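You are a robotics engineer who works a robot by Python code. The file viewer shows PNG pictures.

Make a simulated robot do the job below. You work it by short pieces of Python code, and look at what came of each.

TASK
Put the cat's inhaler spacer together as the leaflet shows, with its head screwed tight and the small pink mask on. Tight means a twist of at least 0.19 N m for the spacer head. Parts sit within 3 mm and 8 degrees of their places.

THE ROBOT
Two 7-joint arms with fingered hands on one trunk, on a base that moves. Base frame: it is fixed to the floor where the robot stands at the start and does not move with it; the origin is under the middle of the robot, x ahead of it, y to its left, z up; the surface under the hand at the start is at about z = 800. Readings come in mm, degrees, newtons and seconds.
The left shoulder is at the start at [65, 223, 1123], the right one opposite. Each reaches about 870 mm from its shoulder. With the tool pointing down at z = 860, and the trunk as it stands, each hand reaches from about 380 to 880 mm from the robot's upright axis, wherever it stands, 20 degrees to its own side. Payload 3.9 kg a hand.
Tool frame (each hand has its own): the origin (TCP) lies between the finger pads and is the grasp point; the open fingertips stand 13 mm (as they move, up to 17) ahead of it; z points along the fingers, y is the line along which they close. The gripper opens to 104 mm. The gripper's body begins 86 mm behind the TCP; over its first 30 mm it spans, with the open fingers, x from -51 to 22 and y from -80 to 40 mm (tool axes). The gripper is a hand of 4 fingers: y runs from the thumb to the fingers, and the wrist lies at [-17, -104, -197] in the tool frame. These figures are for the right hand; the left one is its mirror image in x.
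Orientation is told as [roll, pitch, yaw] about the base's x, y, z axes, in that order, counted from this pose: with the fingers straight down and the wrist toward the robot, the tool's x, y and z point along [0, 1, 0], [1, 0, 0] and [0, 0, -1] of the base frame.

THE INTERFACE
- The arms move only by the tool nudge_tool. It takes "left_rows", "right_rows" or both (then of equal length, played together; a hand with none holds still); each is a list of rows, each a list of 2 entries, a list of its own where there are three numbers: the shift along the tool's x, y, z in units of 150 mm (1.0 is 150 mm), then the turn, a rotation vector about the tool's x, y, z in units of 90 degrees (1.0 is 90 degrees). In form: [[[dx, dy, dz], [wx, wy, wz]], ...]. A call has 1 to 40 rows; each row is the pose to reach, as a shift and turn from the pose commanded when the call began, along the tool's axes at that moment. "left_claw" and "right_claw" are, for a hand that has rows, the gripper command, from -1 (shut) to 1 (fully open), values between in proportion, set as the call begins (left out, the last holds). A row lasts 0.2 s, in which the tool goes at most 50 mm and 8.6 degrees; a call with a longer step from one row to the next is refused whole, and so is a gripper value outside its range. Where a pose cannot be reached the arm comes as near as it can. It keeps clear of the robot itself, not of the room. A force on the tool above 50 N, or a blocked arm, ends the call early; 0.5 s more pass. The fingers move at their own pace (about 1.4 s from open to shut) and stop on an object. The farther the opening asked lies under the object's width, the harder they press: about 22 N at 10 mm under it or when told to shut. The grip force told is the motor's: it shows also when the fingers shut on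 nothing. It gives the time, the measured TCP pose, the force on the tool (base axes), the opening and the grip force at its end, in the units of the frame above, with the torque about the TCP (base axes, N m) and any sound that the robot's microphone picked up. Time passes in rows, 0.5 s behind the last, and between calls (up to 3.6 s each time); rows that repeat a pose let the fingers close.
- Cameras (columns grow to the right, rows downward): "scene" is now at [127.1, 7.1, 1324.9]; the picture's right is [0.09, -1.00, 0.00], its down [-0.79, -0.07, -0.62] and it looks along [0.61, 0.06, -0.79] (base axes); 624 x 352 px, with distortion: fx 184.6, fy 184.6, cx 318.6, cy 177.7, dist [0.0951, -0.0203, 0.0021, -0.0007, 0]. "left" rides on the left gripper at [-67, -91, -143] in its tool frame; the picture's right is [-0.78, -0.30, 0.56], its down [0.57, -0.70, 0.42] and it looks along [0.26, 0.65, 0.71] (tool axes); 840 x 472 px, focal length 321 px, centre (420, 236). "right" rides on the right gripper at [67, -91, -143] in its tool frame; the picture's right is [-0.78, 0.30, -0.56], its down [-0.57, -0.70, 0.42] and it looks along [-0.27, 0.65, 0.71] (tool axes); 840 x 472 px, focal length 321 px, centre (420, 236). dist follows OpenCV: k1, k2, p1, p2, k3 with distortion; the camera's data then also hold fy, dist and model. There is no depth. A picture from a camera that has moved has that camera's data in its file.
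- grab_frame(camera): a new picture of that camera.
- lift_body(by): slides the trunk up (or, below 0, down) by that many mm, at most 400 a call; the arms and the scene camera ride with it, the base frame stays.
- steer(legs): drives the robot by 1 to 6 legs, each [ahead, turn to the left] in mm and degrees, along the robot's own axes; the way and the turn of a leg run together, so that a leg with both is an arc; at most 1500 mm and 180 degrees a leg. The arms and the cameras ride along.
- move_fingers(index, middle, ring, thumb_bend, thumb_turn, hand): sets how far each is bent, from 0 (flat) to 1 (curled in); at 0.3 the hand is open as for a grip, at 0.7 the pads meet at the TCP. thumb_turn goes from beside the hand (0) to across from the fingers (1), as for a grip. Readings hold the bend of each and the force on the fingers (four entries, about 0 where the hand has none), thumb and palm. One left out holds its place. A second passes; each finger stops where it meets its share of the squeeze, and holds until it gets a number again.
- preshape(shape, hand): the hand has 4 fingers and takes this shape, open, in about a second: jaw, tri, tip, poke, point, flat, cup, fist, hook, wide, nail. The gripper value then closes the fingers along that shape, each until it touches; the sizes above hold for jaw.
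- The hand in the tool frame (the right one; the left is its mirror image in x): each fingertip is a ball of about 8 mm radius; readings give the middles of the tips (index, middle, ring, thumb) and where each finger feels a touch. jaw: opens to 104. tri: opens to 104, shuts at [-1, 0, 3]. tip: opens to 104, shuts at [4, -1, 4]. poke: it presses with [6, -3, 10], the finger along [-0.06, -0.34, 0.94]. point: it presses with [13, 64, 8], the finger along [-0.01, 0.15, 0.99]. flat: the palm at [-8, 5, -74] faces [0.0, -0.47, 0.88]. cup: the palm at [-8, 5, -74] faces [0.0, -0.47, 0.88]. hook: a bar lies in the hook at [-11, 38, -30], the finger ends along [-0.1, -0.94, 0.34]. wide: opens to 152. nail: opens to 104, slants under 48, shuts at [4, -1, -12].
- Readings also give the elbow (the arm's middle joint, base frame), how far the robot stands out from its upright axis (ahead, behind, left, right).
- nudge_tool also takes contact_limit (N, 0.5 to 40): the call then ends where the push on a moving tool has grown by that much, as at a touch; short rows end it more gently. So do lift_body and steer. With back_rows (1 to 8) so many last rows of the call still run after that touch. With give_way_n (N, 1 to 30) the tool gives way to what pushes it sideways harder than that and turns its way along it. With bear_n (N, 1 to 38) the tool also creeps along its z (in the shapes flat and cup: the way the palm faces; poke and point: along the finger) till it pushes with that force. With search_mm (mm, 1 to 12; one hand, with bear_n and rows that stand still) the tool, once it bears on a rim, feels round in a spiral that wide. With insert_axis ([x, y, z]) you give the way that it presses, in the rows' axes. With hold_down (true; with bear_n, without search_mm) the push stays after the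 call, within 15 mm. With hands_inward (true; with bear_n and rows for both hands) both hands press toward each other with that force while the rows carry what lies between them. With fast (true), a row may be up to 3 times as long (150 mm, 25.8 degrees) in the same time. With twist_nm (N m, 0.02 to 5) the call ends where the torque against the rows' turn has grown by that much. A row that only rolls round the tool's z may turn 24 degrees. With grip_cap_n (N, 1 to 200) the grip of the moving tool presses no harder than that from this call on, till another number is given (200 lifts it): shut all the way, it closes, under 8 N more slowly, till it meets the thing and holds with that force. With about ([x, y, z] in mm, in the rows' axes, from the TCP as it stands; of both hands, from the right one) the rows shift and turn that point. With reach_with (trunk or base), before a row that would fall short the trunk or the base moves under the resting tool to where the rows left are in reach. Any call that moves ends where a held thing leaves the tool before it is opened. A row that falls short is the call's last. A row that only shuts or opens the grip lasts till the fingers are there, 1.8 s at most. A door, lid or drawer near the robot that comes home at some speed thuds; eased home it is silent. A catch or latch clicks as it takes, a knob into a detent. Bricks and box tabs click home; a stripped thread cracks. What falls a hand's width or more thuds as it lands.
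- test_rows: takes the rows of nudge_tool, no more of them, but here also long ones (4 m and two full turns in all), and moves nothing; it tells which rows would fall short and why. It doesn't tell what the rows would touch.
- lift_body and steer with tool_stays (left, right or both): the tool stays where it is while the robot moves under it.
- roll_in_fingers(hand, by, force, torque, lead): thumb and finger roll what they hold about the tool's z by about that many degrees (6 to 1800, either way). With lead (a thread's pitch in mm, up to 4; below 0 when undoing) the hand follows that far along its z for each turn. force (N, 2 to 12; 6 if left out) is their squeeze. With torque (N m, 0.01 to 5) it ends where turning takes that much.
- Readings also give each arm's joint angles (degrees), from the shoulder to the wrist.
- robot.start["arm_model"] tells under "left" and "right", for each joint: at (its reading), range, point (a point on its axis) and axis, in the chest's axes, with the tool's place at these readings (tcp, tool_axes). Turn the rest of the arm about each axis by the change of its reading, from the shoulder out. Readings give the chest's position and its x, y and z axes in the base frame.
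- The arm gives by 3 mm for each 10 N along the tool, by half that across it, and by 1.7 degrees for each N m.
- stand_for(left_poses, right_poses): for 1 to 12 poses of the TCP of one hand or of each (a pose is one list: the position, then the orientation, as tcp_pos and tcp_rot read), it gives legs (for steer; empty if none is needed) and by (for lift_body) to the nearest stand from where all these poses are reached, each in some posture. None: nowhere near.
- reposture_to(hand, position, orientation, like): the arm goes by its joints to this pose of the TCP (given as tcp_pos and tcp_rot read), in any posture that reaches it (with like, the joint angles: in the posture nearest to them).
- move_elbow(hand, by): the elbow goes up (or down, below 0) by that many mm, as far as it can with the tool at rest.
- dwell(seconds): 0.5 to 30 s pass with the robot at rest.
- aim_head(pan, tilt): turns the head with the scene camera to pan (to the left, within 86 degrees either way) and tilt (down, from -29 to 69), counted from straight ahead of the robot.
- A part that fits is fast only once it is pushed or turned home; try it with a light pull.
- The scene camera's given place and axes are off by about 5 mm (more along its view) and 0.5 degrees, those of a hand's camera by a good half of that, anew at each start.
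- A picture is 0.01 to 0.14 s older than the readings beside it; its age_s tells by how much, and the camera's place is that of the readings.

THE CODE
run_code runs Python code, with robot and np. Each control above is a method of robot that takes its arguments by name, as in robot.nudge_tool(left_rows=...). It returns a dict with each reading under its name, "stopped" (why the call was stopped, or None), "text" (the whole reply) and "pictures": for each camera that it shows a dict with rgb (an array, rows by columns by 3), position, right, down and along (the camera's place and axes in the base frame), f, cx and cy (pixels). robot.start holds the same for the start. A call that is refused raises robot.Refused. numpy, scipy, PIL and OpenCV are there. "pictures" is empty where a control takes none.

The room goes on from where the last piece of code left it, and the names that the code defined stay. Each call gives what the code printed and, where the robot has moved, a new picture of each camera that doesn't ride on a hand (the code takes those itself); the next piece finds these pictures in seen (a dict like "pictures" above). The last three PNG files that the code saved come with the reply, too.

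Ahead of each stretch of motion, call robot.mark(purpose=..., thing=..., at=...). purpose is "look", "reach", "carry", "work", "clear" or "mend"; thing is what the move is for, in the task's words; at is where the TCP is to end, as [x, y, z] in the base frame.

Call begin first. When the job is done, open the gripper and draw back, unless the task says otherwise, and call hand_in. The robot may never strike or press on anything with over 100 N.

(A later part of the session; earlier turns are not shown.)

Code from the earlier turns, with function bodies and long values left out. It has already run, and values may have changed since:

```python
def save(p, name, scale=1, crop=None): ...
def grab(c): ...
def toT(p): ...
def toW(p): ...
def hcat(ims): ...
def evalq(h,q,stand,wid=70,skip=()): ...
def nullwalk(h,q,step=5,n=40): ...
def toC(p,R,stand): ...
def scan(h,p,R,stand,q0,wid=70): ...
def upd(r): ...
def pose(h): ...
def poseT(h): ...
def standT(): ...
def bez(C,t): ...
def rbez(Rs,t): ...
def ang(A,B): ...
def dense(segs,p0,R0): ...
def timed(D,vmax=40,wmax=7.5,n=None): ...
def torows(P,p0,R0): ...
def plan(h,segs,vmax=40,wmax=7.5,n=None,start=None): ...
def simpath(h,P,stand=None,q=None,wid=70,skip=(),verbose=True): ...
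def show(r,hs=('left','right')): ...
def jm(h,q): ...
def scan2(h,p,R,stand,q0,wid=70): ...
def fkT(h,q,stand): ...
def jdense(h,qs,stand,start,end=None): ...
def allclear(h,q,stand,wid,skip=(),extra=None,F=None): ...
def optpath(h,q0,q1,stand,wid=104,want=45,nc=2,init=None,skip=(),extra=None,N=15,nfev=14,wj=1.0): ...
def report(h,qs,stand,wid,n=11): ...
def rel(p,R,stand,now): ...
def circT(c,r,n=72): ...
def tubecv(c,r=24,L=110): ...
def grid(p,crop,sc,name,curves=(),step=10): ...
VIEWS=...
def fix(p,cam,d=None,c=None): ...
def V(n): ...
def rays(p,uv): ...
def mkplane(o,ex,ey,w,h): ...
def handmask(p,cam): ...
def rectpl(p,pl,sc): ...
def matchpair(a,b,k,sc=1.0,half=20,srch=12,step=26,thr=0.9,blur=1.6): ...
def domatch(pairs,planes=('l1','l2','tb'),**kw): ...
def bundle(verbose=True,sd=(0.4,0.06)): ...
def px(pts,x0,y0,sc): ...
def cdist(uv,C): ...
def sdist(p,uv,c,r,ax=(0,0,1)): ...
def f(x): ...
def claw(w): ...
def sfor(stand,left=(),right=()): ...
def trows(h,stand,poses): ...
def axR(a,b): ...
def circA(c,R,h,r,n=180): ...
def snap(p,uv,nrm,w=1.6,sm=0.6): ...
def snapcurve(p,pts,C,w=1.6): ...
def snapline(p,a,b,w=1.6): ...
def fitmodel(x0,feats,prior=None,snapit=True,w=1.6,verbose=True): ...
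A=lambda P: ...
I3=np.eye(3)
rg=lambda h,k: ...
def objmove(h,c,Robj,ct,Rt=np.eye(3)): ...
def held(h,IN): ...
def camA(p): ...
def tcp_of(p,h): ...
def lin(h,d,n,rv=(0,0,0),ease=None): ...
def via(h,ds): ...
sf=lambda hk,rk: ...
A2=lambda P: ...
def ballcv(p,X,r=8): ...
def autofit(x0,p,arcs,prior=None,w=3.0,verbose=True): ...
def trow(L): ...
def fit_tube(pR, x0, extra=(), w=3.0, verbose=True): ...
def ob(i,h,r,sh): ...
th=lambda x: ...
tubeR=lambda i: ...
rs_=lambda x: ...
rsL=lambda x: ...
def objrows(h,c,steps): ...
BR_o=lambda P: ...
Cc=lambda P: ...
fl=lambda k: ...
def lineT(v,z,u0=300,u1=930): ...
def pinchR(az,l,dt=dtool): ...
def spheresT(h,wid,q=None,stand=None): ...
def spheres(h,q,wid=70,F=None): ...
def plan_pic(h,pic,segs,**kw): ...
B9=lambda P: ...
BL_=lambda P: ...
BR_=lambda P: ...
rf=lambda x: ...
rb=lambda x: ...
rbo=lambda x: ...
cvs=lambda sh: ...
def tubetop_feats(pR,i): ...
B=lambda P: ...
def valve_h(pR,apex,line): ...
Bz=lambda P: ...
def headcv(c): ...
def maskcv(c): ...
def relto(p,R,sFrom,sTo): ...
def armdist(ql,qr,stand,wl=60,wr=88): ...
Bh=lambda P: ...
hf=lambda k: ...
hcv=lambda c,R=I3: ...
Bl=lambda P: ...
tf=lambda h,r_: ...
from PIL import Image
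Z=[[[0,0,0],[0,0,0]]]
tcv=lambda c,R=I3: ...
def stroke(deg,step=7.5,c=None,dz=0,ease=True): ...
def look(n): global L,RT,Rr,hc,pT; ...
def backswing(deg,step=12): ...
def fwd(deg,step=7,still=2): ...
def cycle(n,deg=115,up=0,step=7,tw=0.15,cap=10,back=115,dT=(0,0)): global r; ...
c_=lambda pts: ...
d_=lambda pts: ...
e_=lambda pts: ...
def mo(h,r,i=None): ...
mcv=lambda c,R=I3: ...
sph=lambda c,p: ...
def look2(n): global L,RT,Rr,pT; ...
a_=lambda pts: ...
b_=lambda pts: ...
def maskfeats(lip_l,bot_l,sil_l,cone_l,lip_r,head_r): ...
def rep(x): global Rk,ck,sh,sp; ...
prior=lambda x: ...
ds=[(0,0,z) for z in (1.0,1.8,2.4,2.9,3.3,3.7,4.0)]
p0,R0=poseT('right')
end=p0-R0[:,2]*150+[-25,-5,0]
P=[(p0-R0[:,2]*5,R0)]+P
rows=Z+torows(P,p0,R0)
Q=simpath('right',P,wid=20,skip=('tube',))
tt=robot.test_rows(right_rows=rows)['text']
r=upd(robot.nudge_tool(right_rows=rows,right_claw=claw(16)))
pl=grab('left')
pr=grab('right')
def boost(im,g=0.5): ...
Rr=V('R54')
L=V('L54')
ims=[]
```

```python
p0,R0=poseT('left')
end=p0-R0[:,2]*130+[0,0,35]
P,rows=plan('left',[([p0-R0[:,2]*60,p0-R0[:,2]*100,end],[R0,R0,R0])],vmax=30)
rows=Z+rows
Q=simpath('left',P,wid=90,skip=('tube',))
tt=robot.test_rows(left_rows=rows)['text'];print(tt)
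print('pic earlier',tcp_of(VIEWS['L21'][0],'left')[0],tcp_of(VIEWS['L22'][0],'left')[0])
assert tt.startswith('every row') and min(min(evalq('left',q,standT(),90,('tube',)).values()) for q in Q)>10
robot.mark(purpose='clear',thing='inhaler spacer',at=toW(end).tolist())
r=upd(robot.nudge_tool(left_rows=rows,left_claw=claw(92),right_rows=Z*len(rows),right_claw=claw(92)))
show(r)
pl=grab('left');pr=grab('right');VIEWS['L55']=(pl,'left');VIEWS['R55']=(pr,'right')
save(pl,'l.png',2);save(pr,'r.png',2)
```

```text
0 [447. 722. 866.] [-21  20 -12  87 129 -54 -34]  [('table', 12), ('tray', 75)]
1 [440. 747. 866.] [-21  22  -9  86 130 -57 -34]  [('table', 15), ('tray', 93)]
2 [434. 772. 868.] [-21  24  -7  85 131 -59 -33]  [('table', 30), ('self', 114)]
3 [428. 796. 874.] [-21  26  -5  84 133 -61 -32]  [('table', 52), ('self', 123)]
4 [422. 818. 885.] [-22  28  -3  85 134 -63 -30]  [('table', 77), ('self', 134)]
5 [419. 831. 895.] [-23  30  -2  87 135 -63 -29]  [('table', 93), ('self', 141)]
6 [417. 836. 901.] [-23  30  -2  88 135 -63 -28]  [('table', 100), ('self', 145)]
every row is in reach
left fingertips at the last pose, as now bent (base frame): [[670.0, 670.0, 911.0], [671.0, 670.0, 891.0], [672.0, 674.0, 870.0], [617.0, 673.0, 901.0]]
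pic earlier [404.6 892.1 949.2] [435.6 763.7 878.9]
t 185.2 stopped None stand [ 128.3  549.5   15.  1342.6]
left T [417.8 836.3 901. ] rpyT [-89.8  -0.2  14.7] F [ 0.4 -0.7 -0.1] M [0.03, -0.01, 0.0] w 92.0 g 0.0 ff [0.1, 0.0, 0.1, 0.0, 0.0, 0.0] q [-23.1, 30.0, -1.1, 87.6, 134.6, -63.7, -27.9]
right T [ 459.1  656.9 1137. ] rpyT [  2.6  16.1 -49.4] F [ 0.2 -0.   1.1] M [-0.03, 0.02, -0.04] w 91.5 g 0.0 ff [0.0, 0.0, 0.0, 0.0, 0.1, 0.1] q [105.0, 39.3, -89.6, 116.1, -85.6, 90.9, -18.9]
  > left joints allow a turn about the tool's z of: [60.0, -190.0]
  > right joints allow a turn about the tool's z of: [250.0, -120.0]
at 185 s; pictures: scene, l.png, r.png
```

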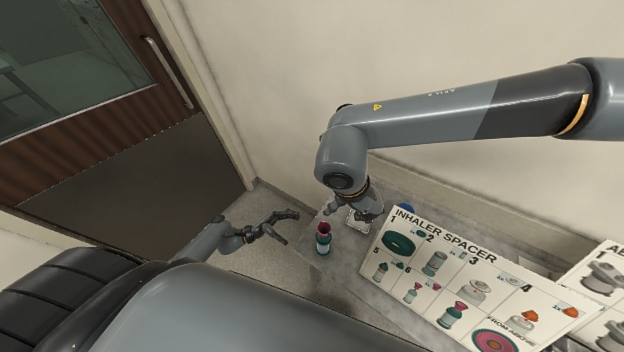

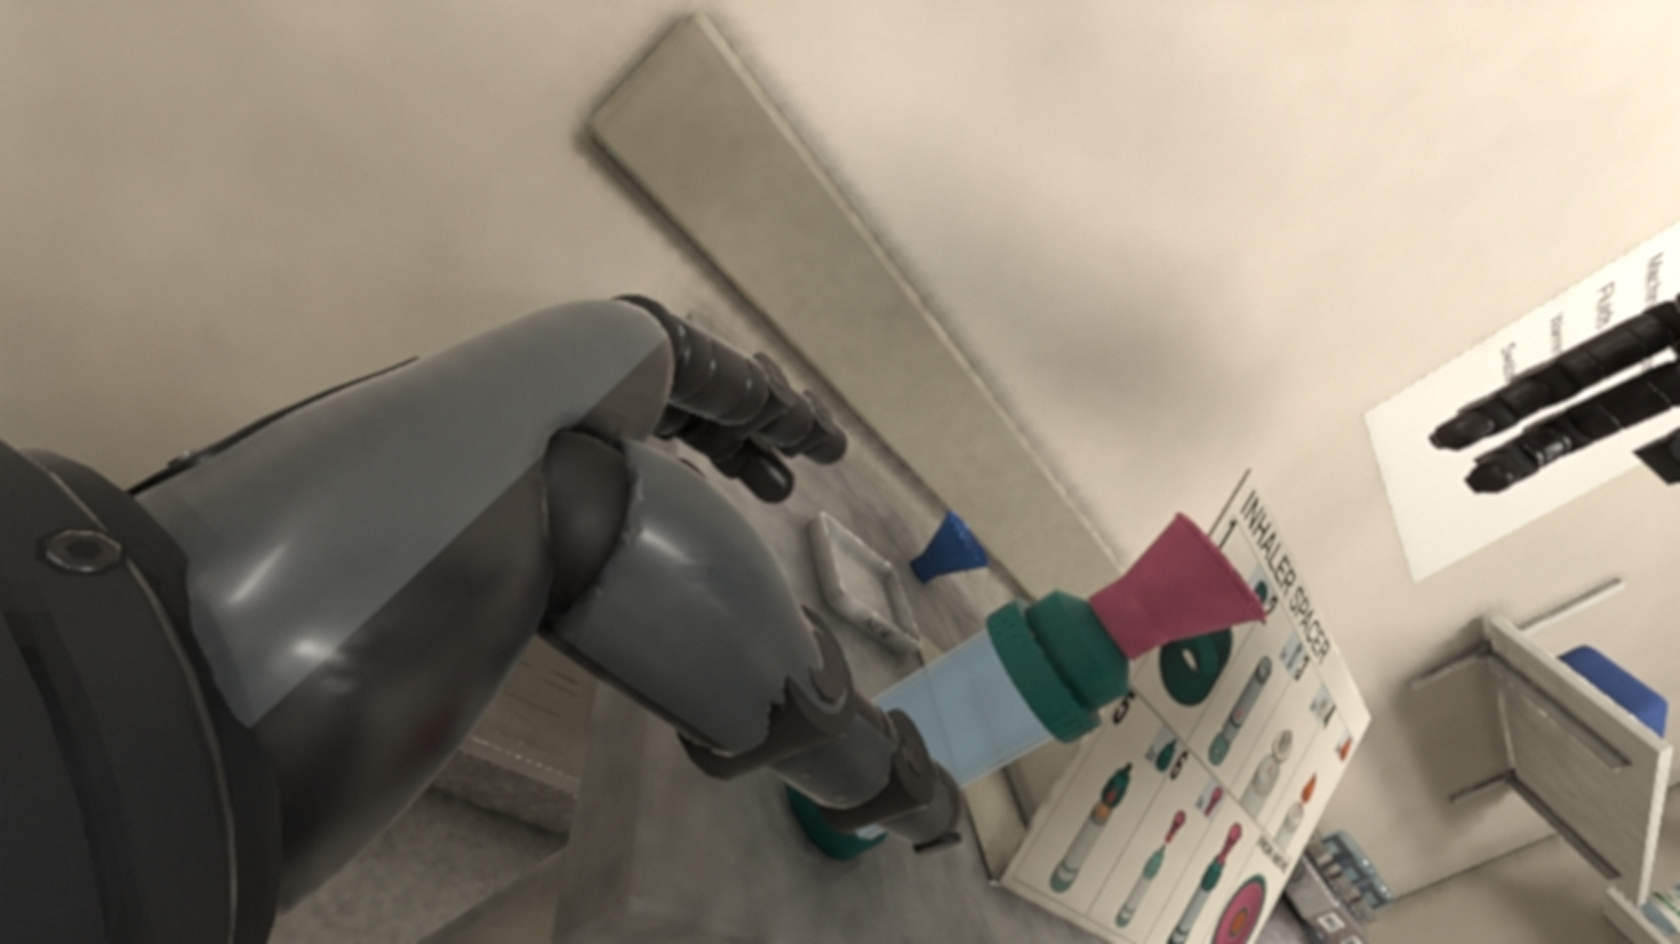

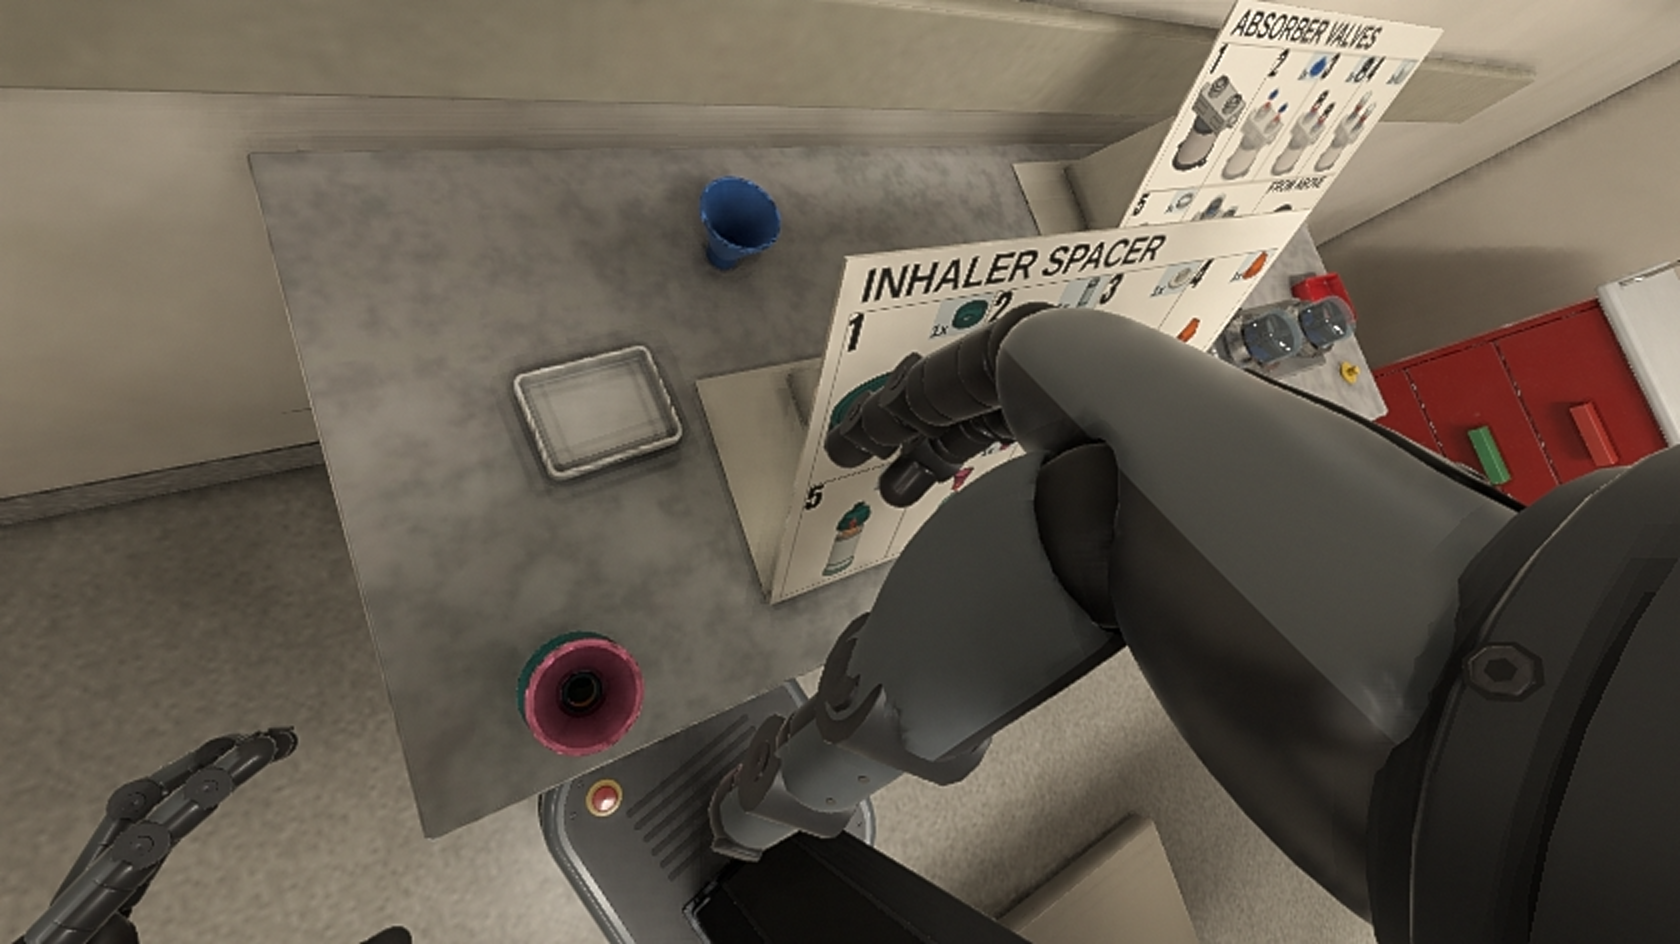

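```python
L=V('L55');Rr=V('R55');S=fix(grab('scene'),'scene')
b0=np.array([447.5,712.,800.9])
def stack(b): return [circA(b,I3,0,27.4,60),circA(b,I3,16.4,27.4,60)]+hcv(b+[0,0,105.6])[:4]+mcv(b+[0,0,105.6+38.5])
a=grid(L,(380,240,650,440),5,'a.png',stack(b0))
blue=[circT(np.array([739,503,800.9]),14,40)]
b=grid(Rr,(230,60,420,400),3,None,stack(b0)+blue)
c=grid(S,(295,205,355,270),12,None,stack(b0))
Image.fromarray(hcat([b,c])).save('b.png')
```

```text
at 185 s; pictures: a.png, b.png
```

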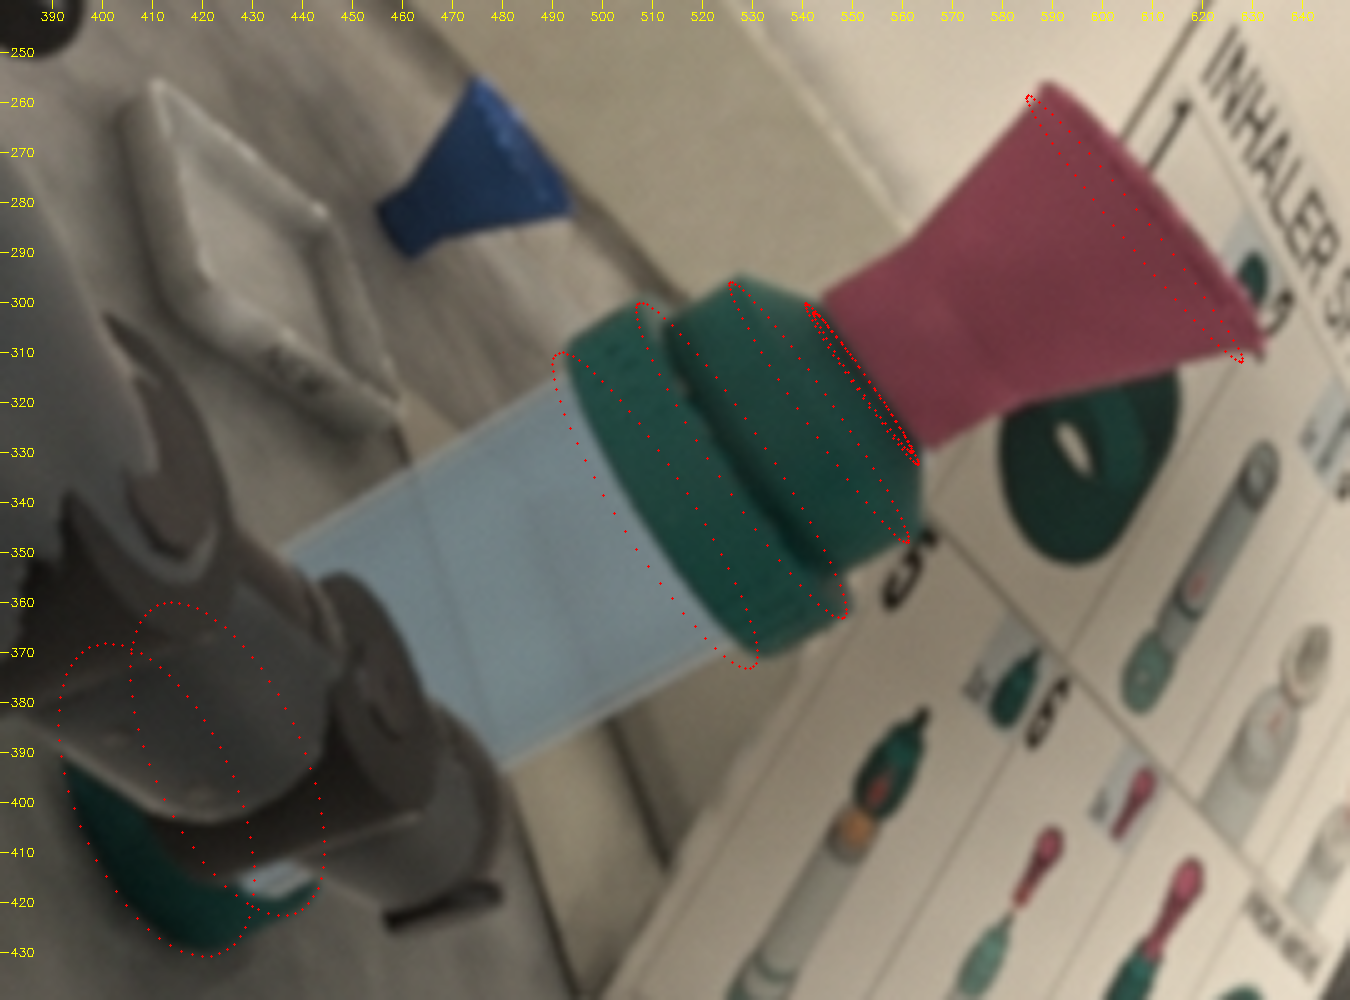

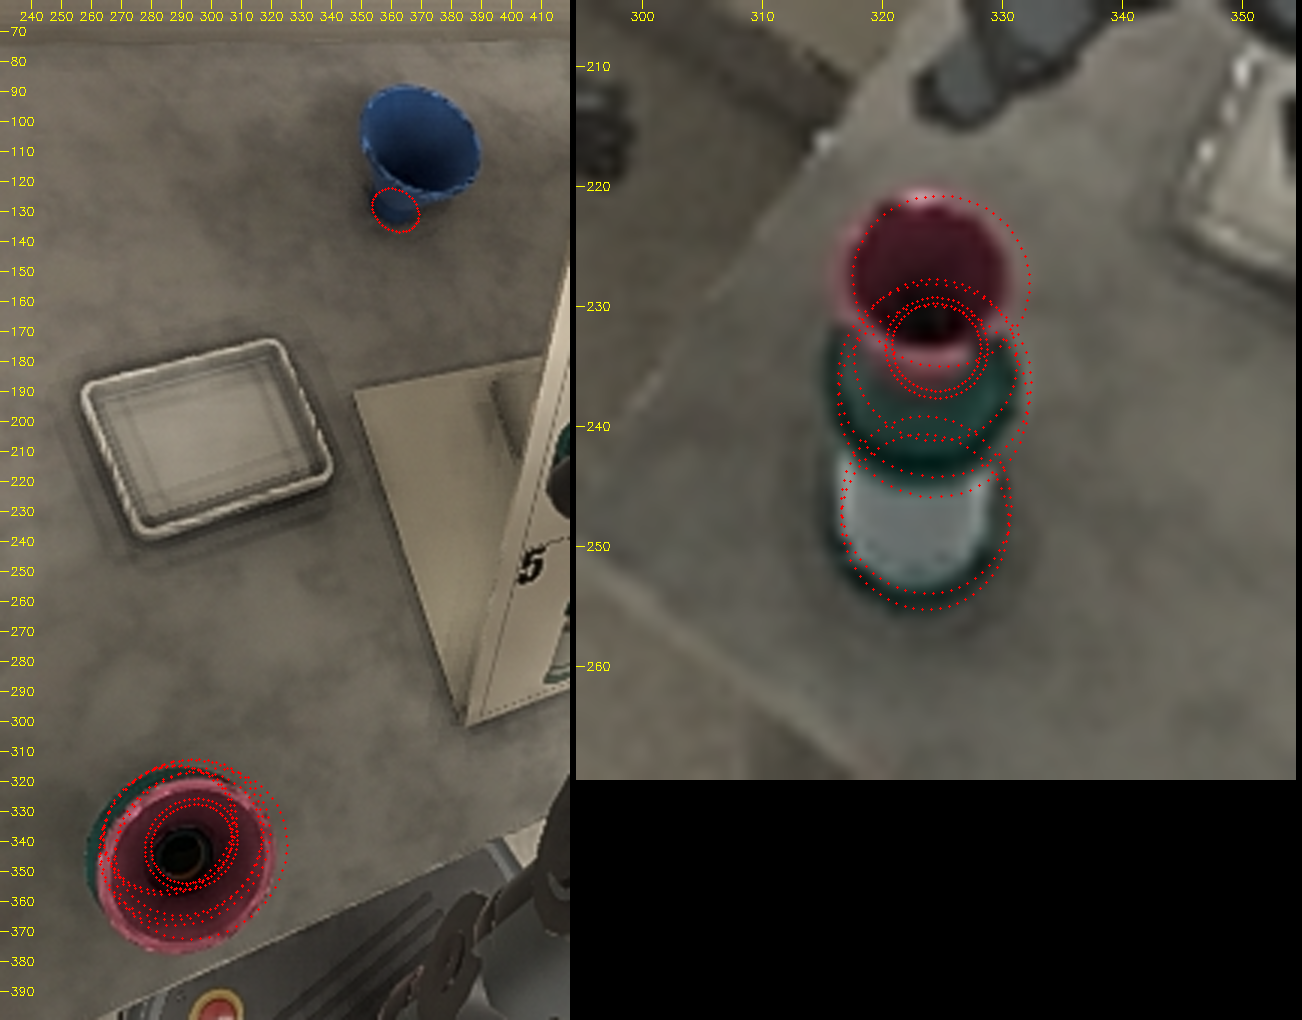

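Request:
hand_in()

```text
Handed in.
```

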